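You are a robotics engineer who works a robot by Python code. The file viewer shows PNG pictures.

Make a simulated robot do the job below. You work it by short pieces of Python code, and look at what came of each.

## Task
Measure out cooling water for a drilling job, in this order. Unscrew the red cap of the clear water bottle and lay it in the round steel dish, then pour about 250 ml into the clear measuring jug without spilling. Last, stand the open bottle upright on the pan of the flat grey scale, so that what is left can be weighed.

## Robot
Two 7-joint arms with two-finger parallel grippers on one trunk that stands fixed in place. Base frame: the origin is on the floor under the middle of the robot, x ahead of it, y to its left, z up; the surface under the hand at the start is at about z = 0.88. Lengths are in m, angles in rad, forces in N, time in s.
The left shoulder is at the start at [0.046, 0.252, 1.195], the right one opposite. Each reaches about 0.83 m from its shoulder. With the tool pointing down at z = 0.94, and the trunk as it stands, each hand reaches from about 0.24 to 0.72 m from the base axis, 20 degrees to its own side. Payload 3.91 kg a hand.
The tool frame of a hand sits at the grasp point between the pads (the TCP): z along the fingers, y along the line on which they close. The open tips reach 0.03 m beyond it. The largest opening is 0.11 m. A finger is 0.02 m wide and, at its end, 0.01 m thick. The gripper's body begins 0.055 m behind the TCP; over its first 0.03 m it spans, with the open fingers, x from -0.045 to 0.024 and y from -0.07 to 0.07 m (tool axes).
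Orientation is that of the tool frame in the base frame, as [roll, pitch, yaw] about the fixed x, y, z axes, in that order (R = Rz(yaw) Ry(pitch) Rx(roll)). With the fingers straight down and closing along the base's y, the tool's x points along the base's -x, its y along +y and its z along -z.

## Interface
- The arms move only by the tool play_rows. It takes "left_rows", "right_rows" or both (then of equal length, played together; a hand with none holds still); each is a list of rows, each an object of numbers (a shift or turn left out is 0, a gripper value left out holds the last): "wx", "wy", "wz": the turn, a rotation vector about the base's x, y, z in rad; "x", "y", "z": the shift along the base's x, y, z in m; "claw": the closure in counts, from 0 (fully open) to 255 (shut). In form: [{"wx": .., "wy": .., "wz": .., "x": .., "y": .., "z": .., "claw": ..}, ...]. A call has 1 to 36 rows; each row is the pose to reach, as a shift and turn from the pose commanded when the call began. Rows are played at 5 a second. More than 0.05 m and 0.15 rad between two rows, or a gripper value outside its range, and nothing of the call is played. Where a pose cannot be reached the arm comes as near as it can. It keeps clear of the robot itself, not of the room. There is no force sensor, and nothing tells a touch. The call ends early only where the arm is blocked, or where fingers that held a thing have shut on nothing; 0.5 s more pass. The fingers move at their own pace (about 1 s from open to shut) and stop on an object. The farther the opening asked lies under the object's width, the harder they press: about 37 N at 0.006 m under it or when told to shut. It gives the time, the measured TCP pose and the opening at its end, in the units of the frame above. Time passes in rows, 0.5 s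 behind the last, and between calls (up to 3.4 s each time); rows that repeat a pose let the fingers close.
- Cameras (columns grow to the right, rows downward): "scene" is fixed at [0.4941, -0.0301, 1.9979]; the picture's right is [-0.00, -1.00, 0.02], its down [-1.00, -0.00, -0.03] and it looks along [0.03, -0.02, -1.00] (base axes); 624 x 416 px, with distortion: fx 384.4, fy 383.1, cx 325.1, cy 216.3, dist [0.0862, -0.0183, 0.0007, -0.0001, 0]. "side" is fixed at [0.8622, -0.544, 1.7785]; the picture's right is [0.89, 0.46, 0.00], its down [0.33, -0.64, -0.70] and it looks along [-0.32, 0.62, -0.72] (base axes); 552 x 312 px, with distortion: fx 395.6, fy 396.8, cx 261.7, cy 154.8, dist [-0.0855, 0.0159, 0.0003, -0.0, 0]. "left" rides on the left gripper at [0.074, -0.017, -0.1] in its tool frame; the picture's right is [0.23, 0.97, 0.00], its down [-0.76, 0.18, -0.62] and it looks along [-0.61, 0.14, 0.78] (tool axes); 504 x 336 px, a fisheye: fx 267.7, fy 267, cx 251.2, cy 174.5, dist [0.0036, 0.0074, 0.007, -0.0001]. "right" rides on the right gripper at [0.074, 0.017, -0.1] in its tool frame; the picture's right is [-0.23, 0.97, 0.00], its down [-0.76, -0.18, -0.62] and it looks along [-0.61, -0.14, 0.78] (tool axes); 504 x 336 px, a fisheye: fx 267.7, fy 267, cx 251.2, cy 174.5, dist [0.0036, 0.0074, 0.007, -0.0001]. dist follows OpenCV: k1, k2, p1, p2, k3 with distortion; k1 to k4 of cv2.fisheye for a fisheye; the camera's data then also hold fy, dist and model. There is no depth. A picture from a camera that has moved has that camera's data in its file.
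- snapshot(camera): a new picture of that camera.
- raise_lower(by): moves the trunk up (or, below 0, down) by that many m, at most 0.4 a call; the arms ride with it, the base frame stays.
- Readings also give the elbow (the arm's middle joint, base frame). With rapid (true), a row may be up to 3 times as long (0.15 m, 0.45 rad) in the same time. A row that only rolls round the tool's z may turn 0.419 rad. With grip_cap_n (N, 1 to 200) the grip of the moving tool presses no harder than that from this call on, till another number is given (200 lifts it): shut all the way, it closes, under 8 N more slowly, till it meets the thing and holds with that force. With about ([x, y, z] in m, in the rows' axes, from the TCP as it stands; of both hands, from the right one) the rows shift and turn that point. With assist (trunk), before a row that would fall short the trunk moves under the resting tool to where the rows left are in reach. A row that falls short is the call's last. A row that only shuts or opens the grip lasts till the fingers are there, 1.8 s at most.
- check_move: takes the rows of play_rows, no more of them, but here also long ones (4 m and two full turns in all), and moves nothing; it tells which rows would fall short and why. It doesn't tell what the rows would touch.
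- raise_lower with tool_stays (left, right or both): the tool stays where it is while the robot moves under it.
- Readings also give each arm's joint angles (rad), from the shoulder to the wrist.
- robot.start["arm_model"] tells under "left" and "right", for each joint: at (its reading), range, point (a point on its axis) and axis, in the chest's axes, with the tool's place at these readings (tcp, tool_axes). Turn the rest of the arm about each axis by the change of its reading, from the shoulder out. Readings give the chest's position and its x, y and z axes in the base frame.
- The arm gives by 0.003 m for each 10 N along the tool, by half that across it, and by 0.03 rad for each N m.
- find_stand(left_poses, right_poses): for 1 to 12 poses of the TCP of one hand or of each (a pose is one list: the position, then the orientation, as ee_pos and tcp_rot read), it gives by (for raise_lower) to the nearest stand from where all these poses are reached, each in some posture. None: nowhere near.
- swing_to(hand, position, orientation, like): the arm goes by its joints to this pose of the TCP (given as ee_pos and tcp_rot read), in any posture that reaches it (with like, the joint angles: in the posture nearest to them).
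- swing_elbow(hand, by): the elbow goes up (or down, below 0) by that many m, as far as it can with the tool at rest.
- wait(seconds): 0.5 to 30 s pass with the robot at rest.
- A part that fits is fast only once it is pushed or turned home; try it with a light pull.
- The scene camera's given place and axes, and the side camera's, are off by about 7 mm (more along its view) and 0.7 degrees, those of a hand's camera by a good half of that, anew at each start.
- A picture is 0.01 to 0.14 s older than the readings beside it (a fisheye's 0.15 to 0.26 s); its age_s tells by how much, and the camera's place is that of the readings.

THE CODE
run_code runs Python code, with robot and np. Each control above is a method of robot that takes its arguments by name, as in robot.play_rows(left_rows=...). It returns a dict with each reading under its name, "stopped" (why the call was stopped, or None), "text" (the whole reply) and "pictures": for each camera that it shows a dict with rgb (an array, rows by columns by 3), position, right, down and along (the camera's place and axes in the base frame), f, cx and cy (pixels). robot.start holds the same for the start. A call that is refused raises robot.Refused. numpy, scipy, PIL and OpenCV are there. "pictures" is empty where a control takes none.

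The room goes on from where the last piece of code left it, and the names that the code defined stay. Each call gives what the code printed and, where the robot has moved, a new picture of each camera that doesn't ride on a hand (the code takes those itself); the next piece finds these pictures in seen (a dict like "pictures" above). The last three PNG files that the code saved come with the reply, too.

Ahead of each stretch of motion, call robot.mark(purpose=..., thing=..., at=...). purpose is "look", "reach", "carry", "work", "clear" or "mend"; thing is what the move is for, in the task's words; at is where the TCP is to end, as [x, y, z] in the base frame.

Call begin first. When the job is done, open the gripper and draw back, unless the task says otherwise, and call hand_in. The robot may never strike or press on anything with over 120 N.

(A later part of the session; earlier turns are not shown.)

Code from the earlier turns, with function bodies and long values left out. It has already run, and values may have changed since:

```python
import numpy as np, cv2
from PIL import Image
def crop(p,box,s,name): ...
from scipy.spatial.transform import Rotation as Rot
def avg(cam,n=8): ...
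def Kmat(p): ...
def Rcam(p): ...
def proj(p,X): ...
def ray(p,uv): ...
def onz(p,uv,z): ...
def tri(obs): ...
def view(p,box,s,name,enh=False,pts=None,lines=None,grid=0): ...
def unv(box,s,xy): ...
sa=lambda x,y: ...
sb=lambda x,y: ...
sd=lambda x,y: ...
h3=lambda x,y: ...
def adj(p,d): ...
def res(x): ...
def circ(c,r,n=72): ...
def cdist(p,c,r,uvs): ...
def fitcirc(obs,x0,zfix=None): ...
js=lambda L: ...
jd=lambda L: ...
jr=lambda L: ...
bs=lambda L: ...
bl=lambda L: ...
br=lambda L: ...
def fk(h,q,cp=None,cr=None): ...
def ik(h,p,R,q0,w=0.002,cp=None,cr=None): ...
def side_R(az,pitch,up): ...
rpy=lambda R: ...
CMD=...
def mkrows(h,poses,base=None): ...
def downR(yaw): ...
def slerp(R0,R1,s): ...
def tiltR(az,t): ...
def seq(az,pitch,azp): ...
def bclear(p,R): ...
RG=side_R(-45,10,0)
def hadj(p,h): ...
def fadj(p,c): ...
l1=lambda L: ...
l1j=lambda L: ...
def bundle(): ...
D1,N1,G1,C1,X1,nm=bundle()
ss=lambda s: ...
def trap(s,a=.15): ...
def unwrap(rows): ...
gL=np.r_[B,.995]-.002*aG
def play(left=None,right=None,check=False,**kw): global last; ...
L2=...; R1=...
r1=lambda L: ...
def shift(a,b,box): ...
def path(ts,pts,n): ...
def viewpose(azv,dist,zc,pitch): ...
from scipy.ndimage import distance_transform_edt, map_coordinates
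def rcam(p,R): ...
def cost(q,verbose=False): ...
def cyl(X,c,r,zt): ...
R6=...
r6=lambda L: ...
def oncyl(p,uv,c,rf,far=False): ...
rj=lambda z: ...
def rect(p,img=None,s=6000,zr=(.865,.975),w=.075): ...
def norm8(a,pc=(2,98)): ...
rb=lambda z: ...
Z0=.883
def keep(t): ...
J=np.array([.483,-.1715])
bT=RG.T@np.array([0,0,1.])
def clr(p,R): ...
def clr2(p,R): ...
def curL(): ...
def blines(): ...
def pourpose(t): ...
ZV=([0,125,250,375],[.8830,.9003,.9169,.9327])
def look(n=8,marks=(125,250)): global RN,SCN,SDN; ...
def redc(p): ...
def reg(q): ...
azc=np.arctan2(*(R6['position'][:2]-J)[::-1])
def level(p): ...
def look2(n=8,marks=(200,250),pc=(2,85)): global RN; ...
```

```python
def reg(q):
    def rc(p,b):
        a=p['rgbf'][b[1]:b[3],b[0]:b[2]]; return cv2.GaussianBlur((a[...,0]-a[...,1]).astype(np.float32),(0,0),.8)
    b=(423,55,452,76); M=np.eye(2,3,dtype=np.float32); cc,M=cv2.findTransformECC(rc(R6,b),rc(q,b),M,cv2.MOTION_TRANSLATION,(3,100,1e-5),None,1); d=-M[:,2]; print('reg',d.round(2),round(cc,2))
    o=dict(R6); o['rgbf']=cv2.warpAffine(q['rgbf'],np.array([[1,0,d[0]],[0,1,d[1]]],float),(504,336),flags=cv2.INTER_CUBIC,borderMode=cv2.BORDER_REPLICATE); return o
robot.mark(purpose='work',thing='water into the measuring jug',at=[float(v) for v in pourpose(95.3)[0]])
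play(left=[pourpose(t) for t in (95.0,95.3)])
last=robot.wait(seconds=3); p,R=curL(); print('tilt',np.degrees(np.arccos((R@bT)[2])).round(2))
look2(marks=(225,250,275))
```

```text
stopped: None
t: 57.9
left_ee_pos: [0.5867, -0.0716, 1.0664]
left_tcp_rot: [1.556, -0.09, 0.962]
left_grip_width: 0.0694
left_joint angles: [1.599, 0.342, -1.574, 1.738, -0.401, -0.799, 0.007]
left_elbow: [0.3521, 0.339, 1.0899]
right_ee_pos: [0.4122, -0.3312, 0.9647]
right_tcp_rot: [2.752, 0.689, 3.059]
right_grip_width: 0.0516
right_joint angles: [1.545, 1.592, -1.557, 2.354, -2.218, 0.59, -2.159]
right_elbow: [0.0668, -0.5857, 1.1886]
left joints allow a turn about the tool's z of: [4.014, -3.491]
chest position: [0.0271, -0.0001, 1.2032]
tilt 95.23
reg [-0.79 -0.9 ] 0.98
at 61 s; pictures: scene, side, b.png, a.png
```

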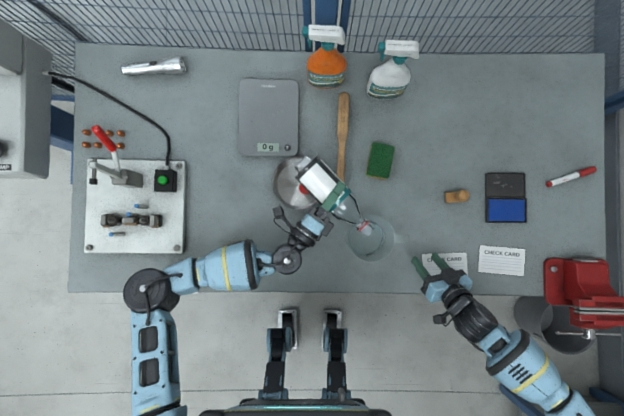

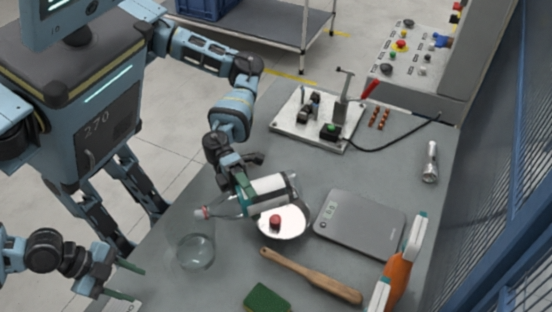

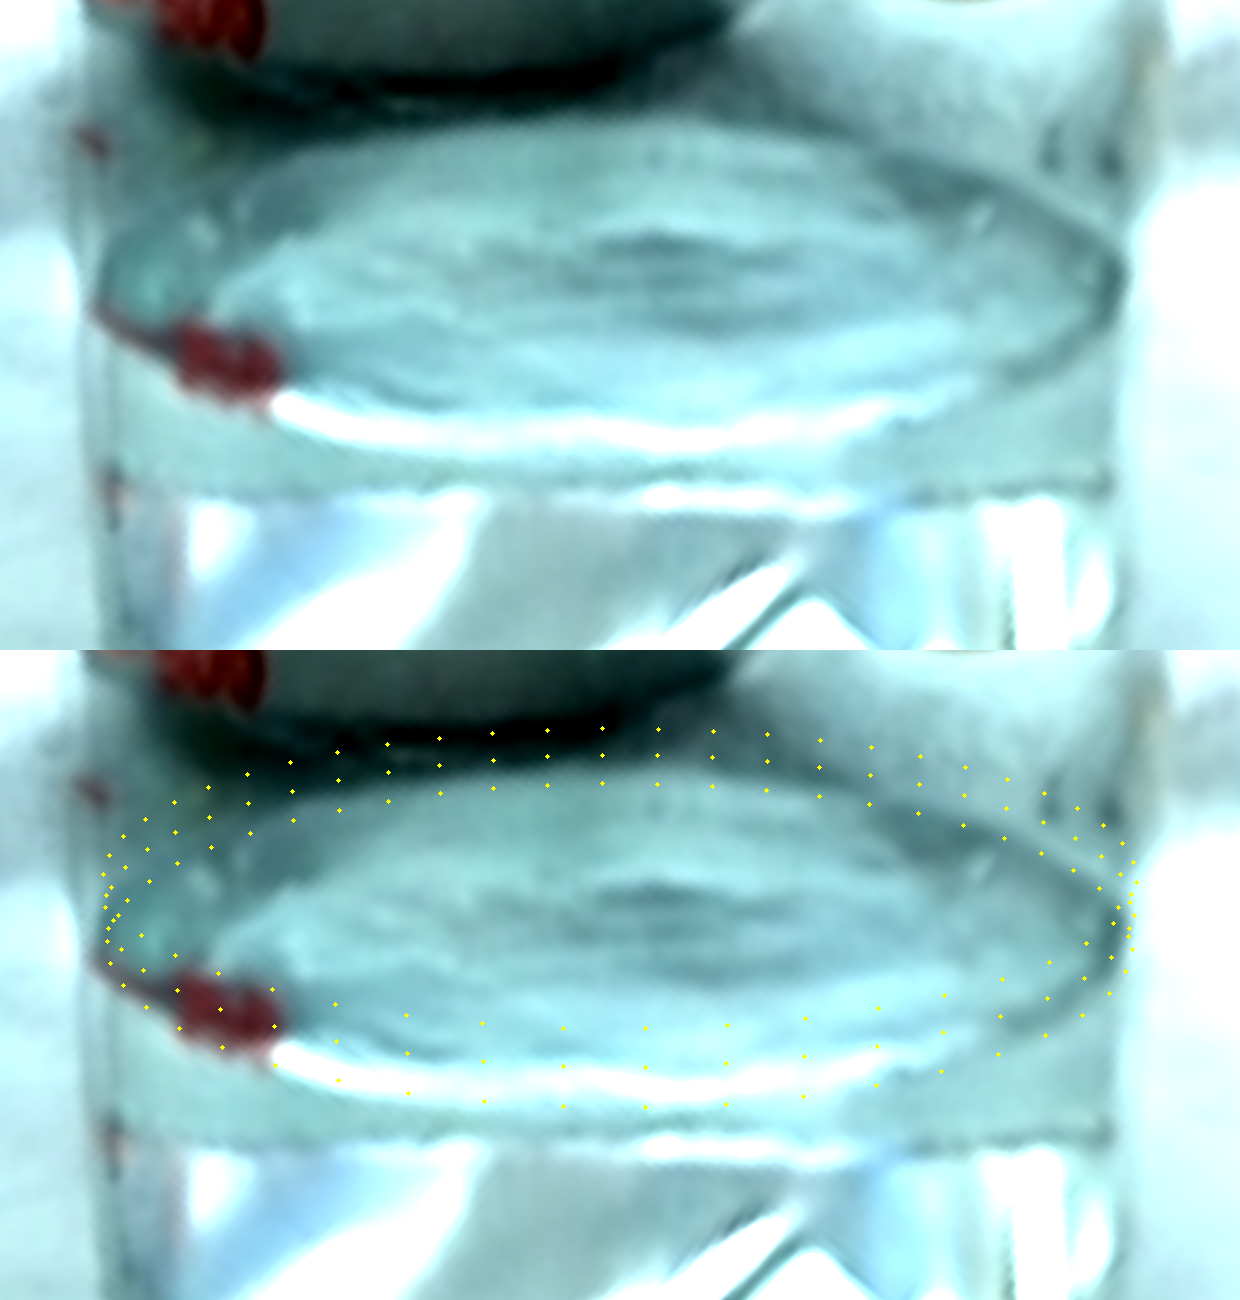

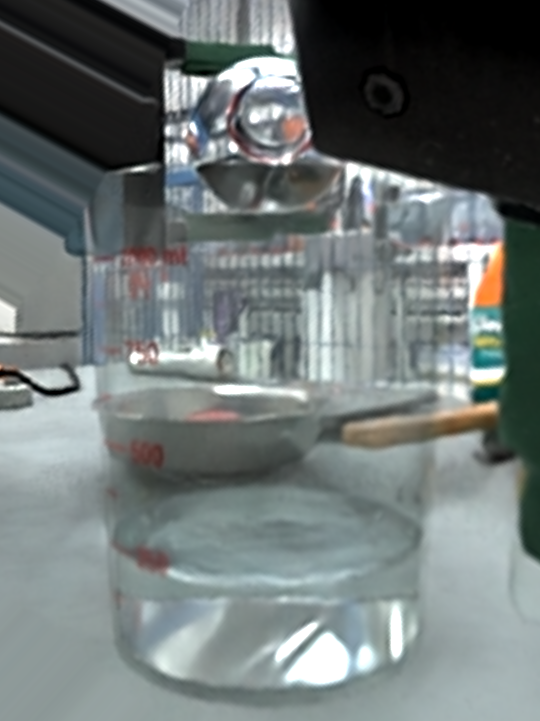

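```python
S=np.array([.824,.108]); AZS=-14; RS=side_R(AZS,10,0); baseT=RG.T@(np.array([.5125,.1015,Z0])-gL)
gS=np.r_[S,.896]-RS@baseT; print(gS)
p0=CMD['left'][0]
W=path([0,4,10,17,22,27],[np.r_[p0,-45,95.3],np.r_[p0+[.001,.001,0],-45,79],np.r_[.605,-.052,1.08,-43,42],np.r_[.72,.035,1.075,-28,7],np.r_[gS[:2]-[.018,.012],1.055,-16,0],np.r_[gS+[0,0,.016],AZS,0]],29)
PL=[(w[:3],tiltR(w[3],w[4])@side_R(w[3],10,0)) for w in W]
c=np.array([clr(*ps) for ps in PL]); print(c.min(0),max(Rot.from_matrix(PL[i+1][1]@PL[i][1].T).magnitude() for i in range(len(PL)-1)))
ok=c[:,0].min()>.012 and play(left=PL+[(gS-[0,0,.005],RS)],check=True)
if ok:
    robot.mark(purpose='carry',thing='open bottle to the scale',at=[float(v) for v in gS])
    play(left=PL)
else:
    robot.mark(purpose='work',thing='end the pour',at=[float(v) for v in PL[4][0]])
    play(left=PL[:5])
L8=hadj(avg('left',6),'left'); SD8=fadj(avg('side',8),'side'); SC8=fadj(avg('scene',8),'scene')
look2(marks=(225,250,275))
view(SD8,(260,130,440,290),6,'c.png',lines=blines()[:3])
```

```text
[0.82437524 0.10754207 1.008     ]
[0.01624274 0.02902211 0.029     ] 0.10807755593489722
check: every row is in reach
stopped: None
t: 71.0
left_ee_pos: [0.824, 0.1085, 1.0232]
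left_tcp_rot: [3.136, 1.393, 2.89]
left_grip_width: 0.0694
left_joint angles: [1.48, 0.108, -0.885, 0.721, 0.065, -0.286, 0.764]
left_elbow: [0.355, 0.2656, 1.0687]
right_ee_pos: [0.4122, -0.3312, 0.9647]
right_tcp_rot: [2.751, 0.692, 3.059]
right_grip_width: 0.0516
right_joint angles: [1.546, 1.592, -1.555, 2.354, -2.217, 0.592, -2.161]
right_elbow: [0.066, -0.5848, 1.1837]
left joints allow a turn about the tool's z of: [5.76, -2.967]
chest position: [0.028, -0.0006, 1.2011]
reg [-1.15 -0.77] 0.99
at 71 s; pictures: scene, side, b.png, a.png, c.png
```

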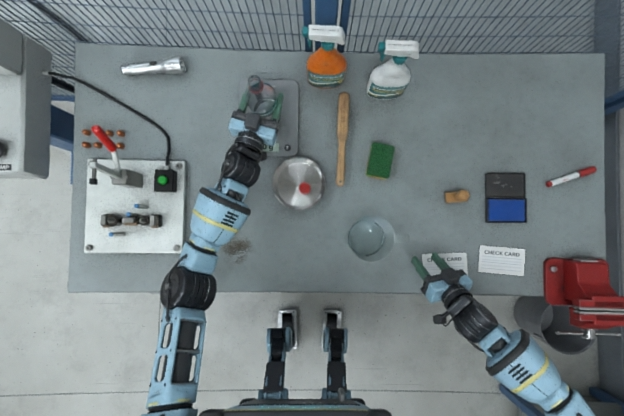

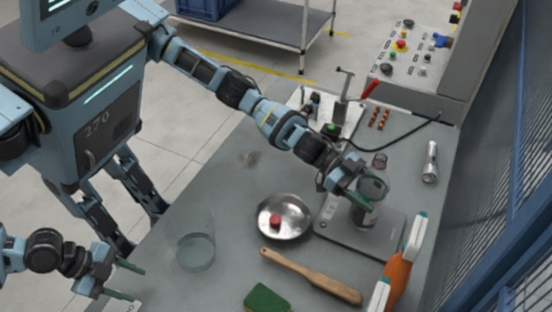

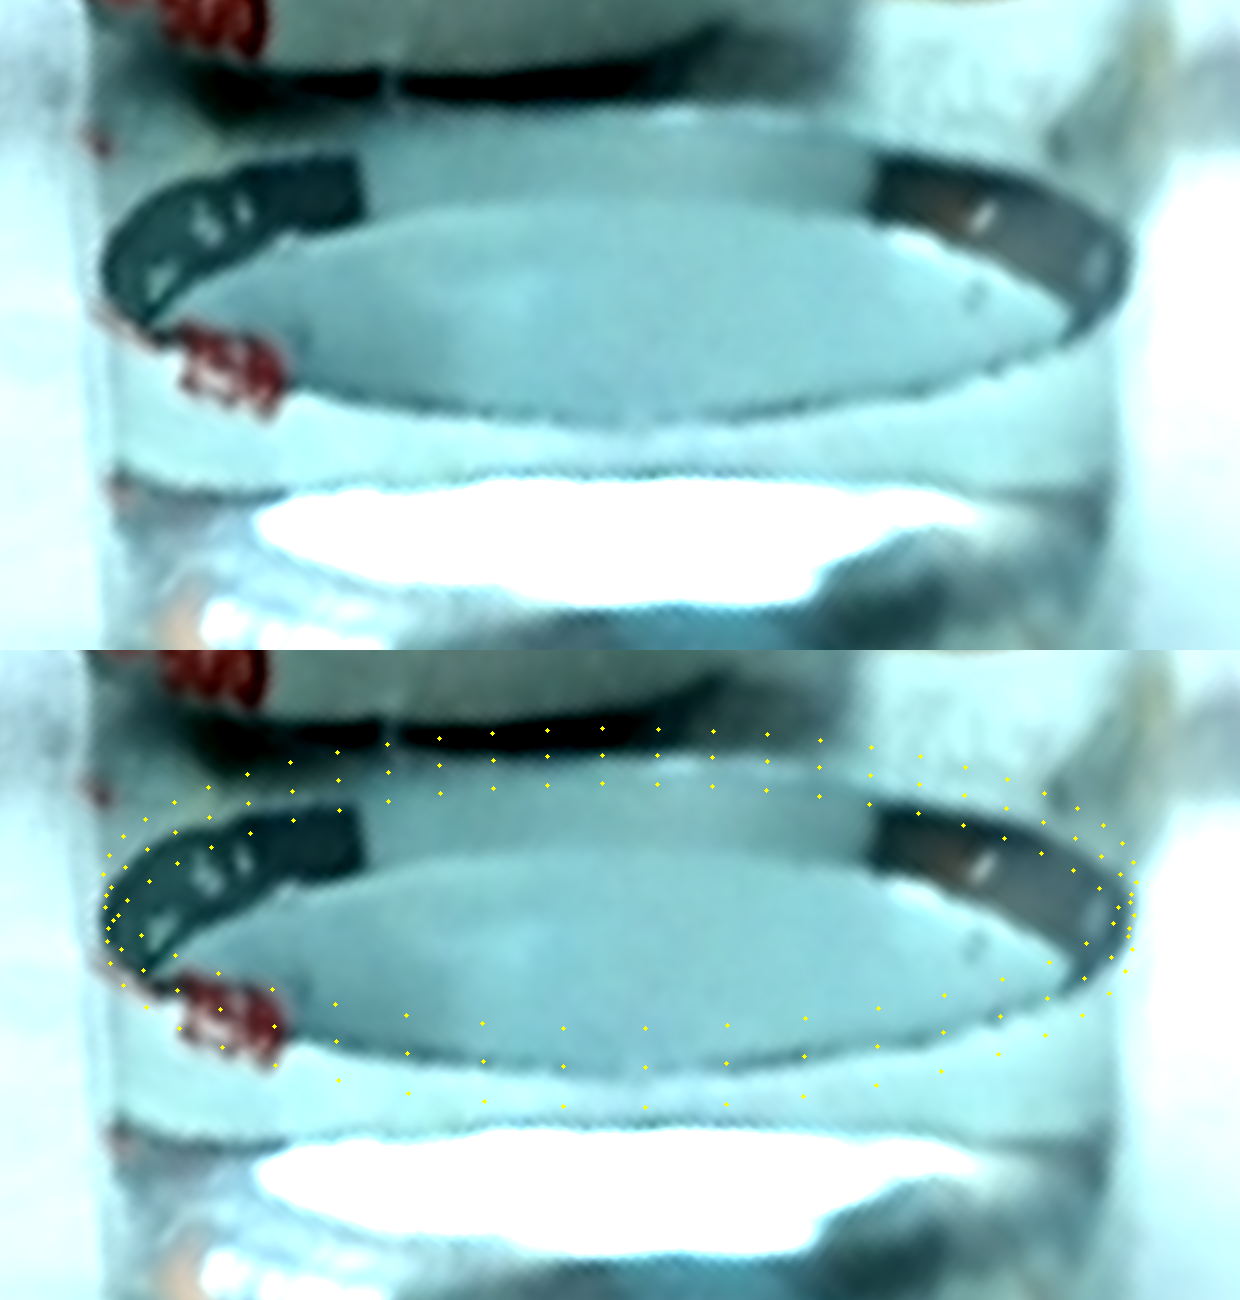

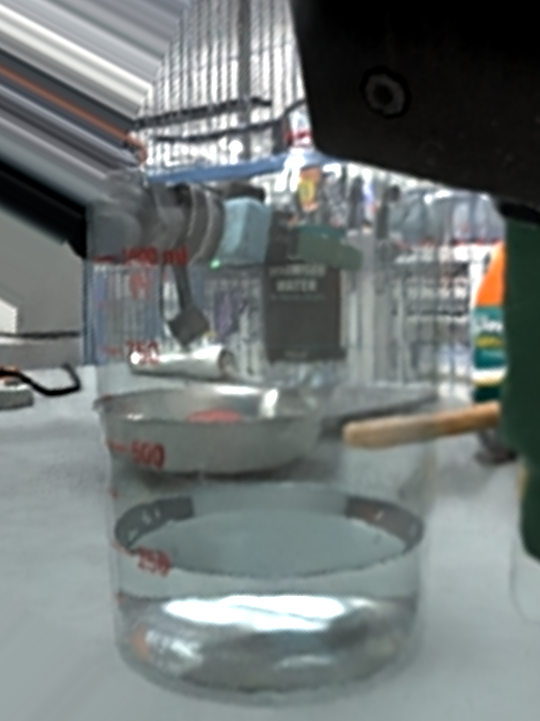

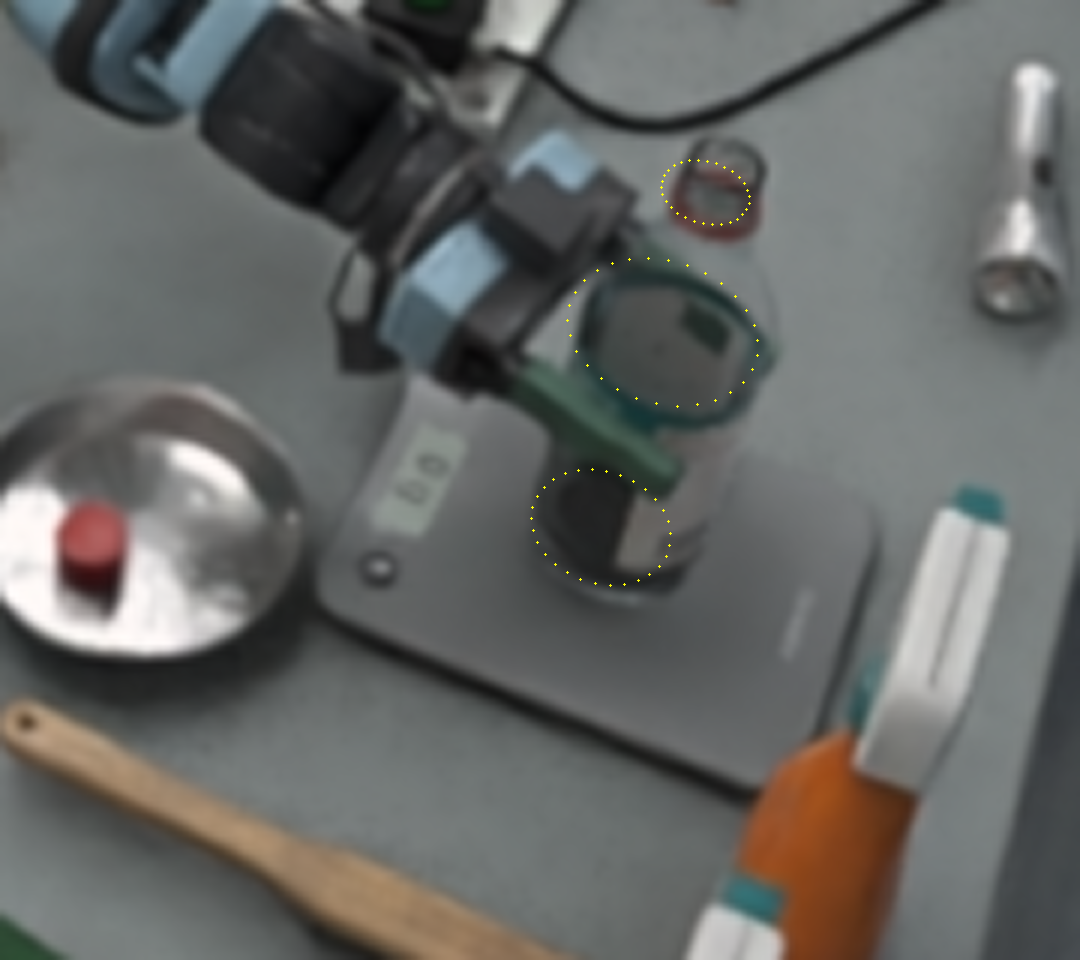

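```python
view(SC8,(225,65,310,165),9,'a.png',lines=blines()[:3],grid=10)
view(L8,(0,0,504,336),2,'b.png',grid=20)
view(L2,(385,0,504,110),9,'c.png',grid=10,enh=(1,99),lines=[[[x,.193,z] for x in np.arange(.73,.92,.01) for z in(.883,.898)],[[.715,y,z] for y in np.arange(.03,.185,.005) for z in(.883,.898)]])
for o in ([(C1['scene'],sa(936,364)),(C1['side'],sd(991,533)),(R1,h3(377,376))],[(C1['scene'],sa(1045,366)),(C1['side'],sd(953,600)),(R1,h3(326,281))],[(C1['scene'],sa(1045,411)),(C1['side'],sd(930,587)),(R1,h3(359,264))],[(C1['scene'],sa(936,409)),(C1['side'],sd(966,522)),(R1,h3(411,363))],[(C1['scene'],sa(992,80)),(C1['side'],sd(1211,657)),(R1,h3(171,424))]):
    print(tri(o))
print(shift(L2,L8,(200,100,300,200)))
```

```text
(array([0.75126155, 0.14083401, 0.8978249 ]), [array([-0.6, -0. ]), array([ 0.5, -0.6]), array([-0.3, -2.1])])
(array([0.7494517 , 0.07863294, 0.89644259]), [array([-0.4,  0.8]), array([ 1.6, -0.8]), array([-0.4, -2.7])])
(array([0.72778034, 0.08002119, 0.8939781 ]), [array([-0.9, -0.5]), array([-0.1, -0.3]), array([-0.2, -2.1])])
(array([0.7291562 , 0.14257171, 0.89455799]), [array([-1.1, -1.1]), array([-0.6, -0.4]), array([-0.2, -2.2])])
(array([0.91619874, 0.1111341 , 0.89626695]), [array([-0.6, -0.4]), array([ 0.4, -0.8]), array([-0.2, -2.2])])
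(array([ 0.37, -0.43], dtype=float32), 0.923)
at 71 s; pictures: a.png, b.png, c.png
```

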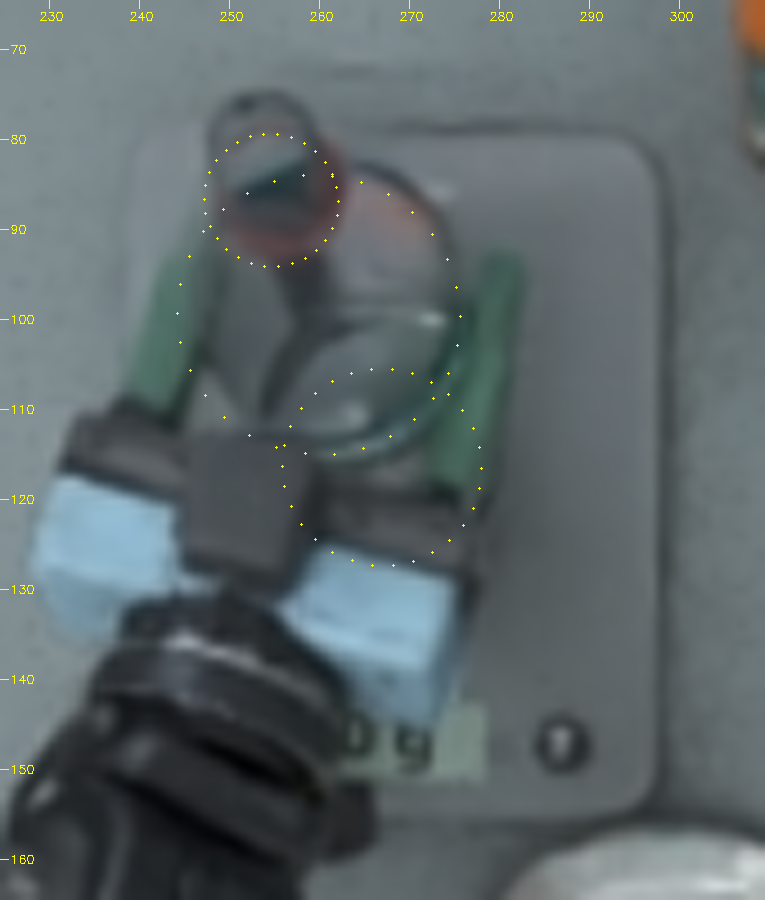

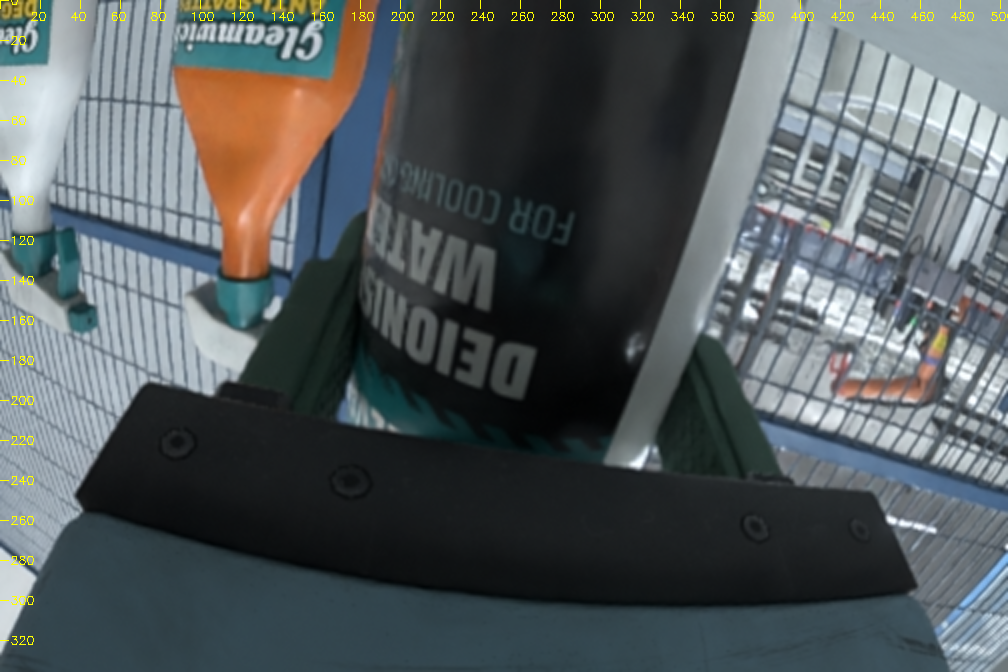

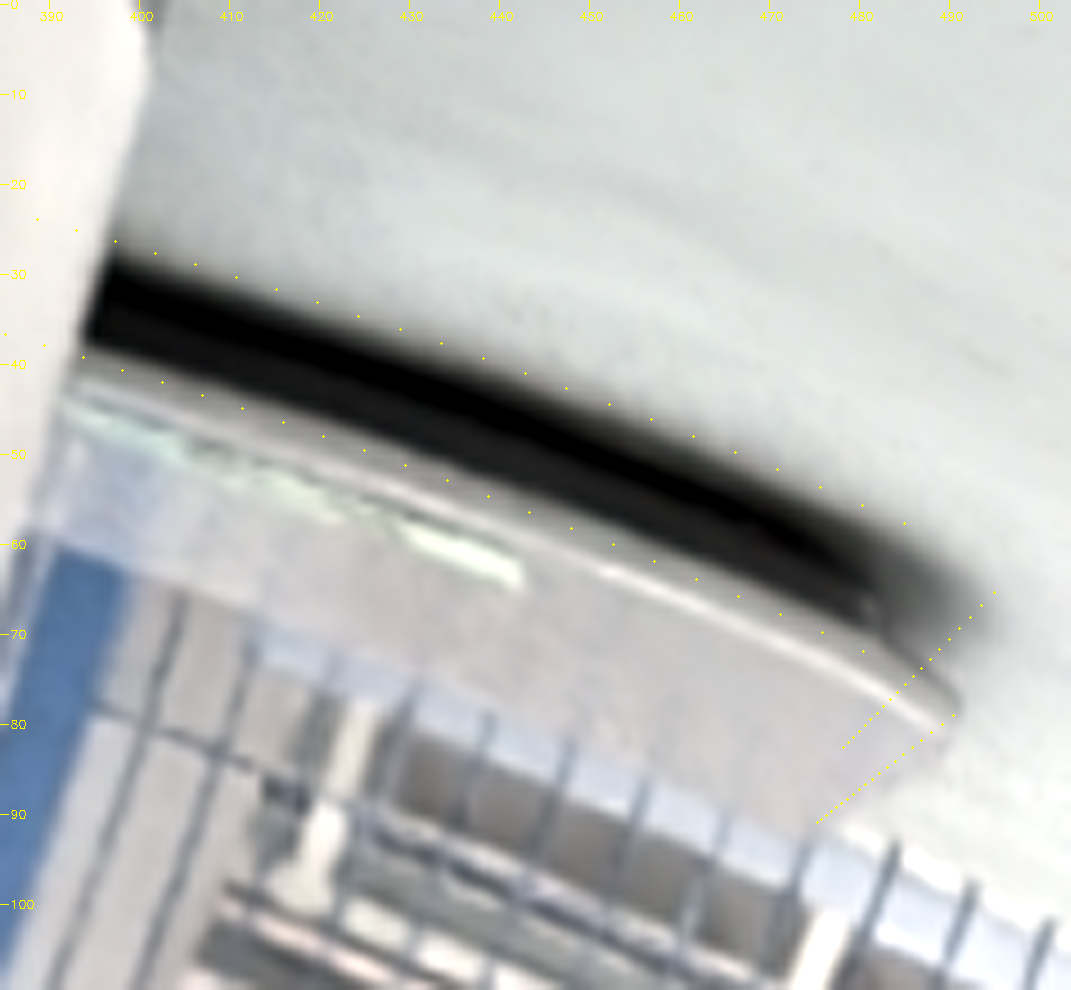

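```python
p0=CMD['left'][0]; g=np.r_[p0[:2],1.0125]
robot.mark(purpose='carry',thing='open bottle onto the scale pan',at=[float(v) for v in g])
play(left=[(p0+(g-p0)*s,RS) for s in (.25,.6,.85,1)])
SD9=fadj(avg('side',8),'side')
def disp(p,name):
    a=np.rot90(p['rgbf'][190:232,310:352],-1); a=cv2.resize(np.ascontiguousarray(a).astype(np.float32),None,fx=14,fy=14,interpolation=cv2.INTER_CUBIC)
    Image.fromarray(norm8(a,(1,99.5))).rotate(-150+0,Image.BICUBIC).rotate(0).save(name)
view(SD9,(300,170,400,260),9,'a.png',enh=(1,99.5))
```

```text
stopped: None
t: 72.0
left_ee_pos: [0.8253, 0.1071, 1.0144]
left_tcp_rot: [3.124, 1.396, 2.88]
left_grip_width: 0.0694
left_joint angles: [1.464, 0.094, -0.864, 0.696, 0.028, -0.262, 0.77]
left_elbow: [0.3539, 0.2591, 1.0632]
right_ee_pos: [0.4122, -0.3312, 0.9648]
right_tcp_rot: [2.751, 0.692, 3.059]
right_grip_width: 0.0516
right_joint angles: [1.546, 1.592, -1.555, 2.354, -2.217, 0.592, -2.161]
right_elbow: [0.066, -0.5848, 1.1837]
left joints allow a turn about the tool's z of: [5.76, -2.967]
chest position: [0.0279, -0.0006, 1.2011]
at 72 s; pictures: scene, side, a.png
```

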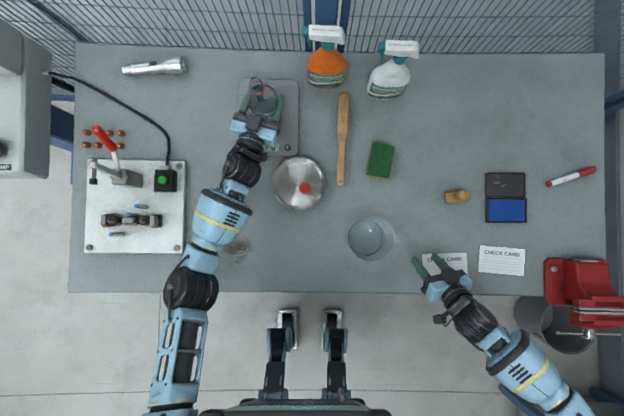

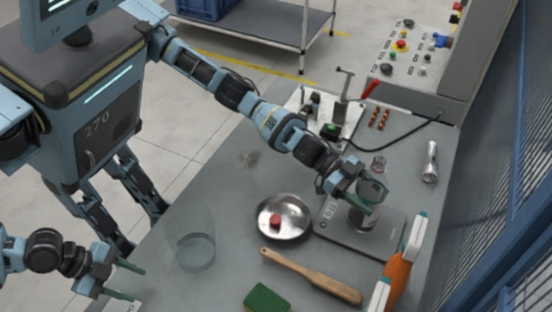

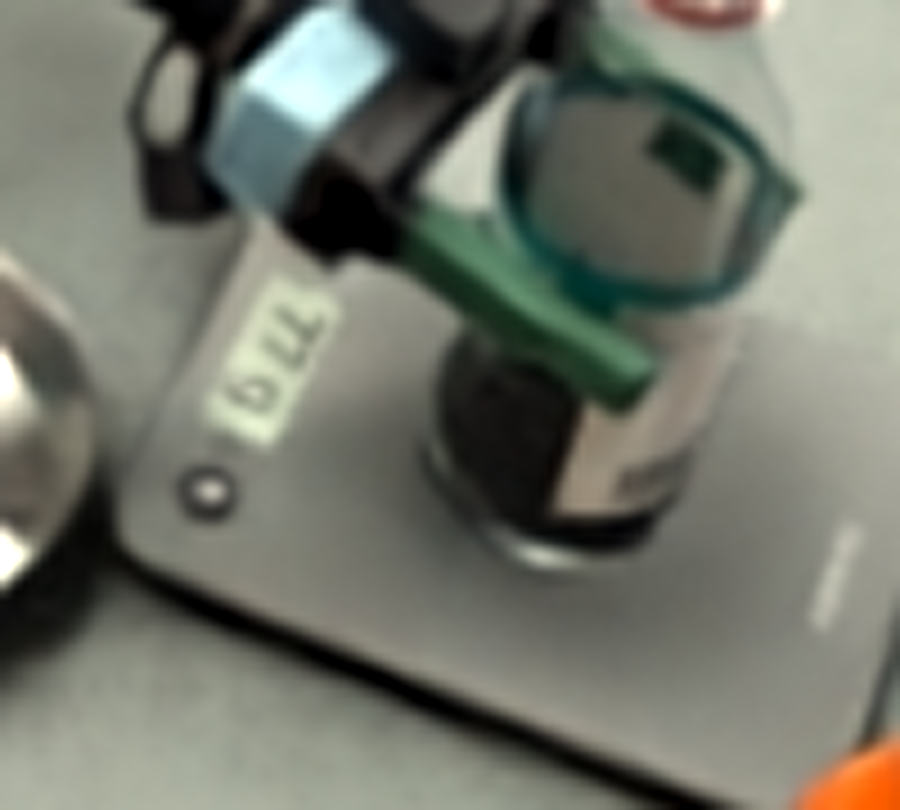

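```python
g,R=CMD['left']; pr,Rr=CMD['right']; n=12
PL=[(g,R,c_) for c_ in (95,80,60,30,0)]
PL+=[(g-R[:,2]*.17*ss(i/n)+np.array([0,.01,.05])*ss((i-4)/(n-4)),R,0) for i in range(1,n+1)]
N=len(PL); PR=[(pr+np.array([0,-.05,.08])*ss((i-3)/(N-3)),Rr,135*(1-ss((i-7)/(N-7)))) for i in range(1,N+1)]
if play(PL,PR,check=True):
    robot.mark(purpose='clear',thing='open bottle on the scale',at=[float(v) for v in PL[-1][0]])
    play(PL,PR)
    SDA=fadj(avg('side',8),'side'); SCA=fadj(avg('scene',10),'scene'); LA=avg('left',3)
    view(SCA,(215,60,425,290),5,'a.png',enh=(.5,99.5))
    view(SDA,(140,130,440,300),4,'b.png',enh=(.5,99))
    Image.fromarray(LA['rgb']).rotate(180).resize((1008,672),Image.BICUBIC).save('c.png')
```

```text
check: every row is in reach
stopped: None
t: 76.2
left_ee_pos: [0.6617, 0.1578, 1.0915]
left_tcp_rot: [3.124, 1.397, 2.878]
left_grip_width: 0.1101
left_joint angles: [1.211, 0.569, -0.805, 1.813, 0.124, -0.862, 0.824]
left_elbow: [0.2809, 0.4112, 1.0213]
right_ee_pos: [0.4113, -0.3813, 1.0443]
right_tcp_rot: [2.747, 0.689, 3.058]
right_grip_width: 0.1082
right_joint angles: [1.71, 1.742, -1.429, 2.311, -1.676, 0.719, -2.588]
right_elbow: [0.0208, -0.5841, 1.2053]
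left joints allow a turn about the tool's z of: [5.411, -2.618]
right joints allow a turn about the tool's z of: [5.585, -0.349]
chest position: [0.028, -0.0005, 1.2006]
at 76 s; pictures: scene, side, a.png, b.png, c.png
```

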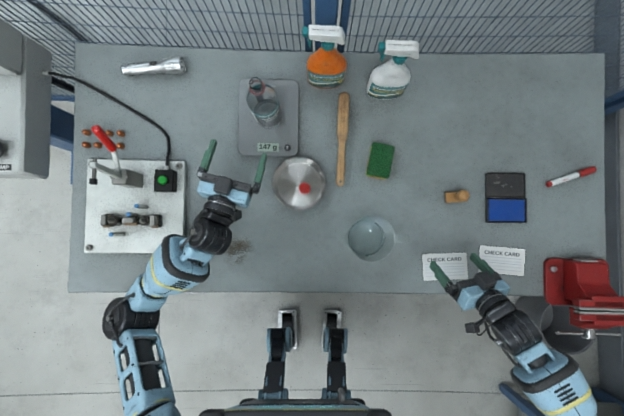

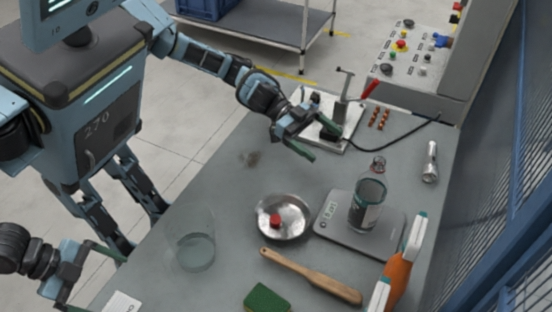

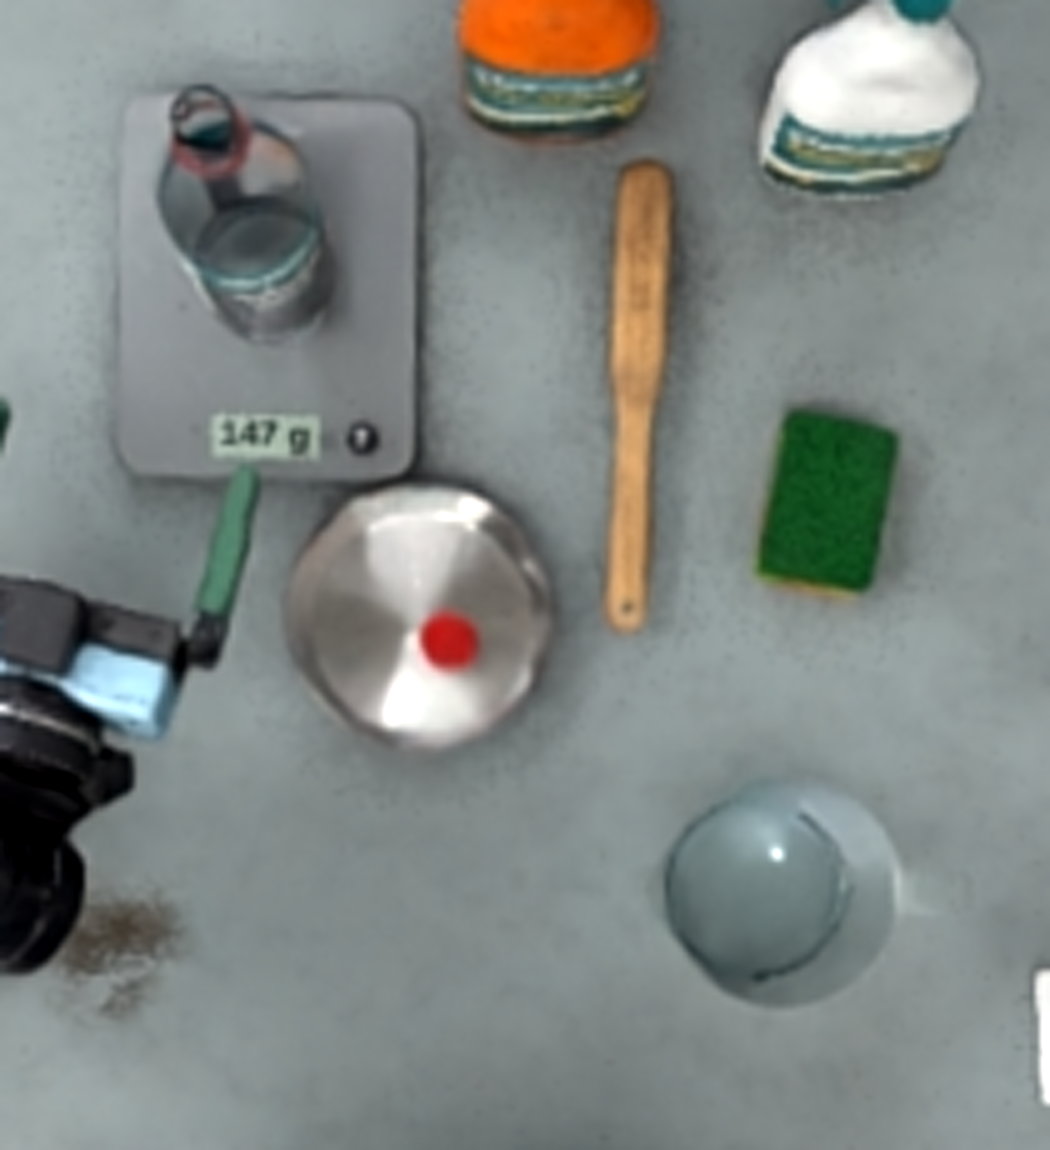

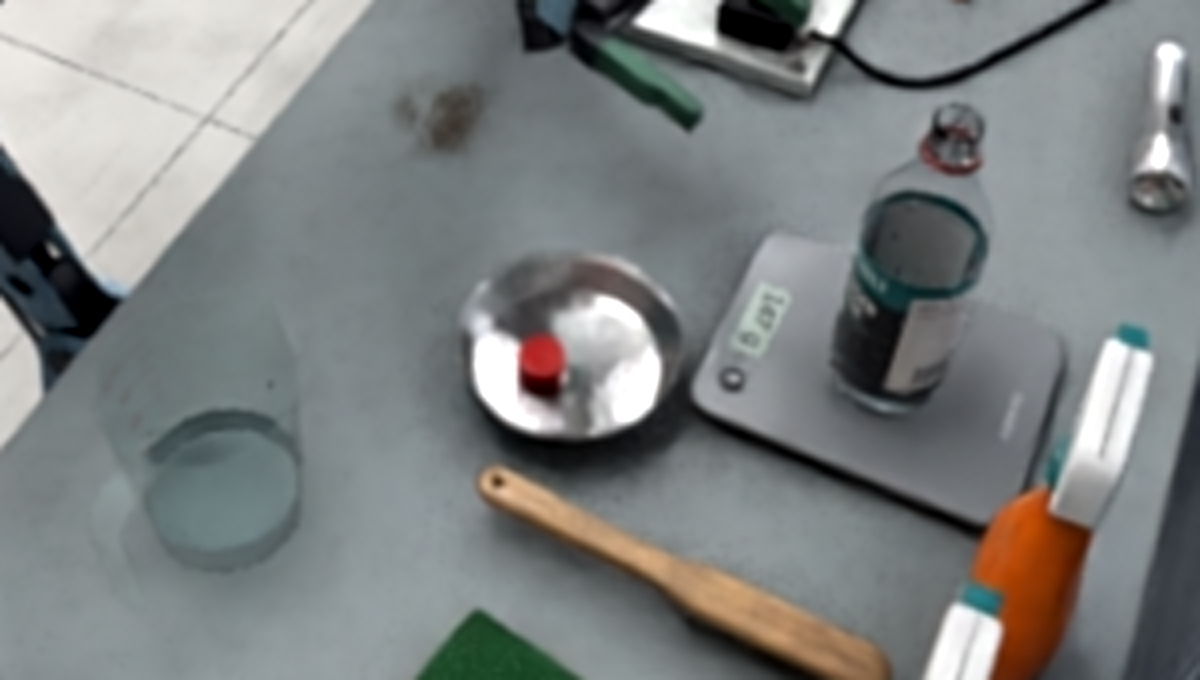

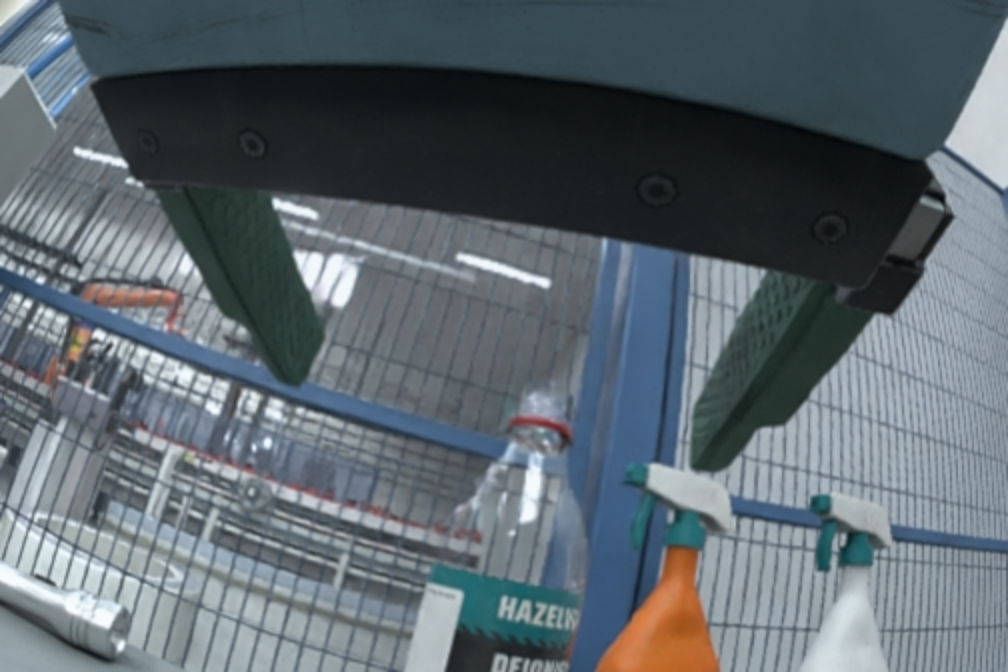

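Request:
hand_in()

```text
Handed in.
```

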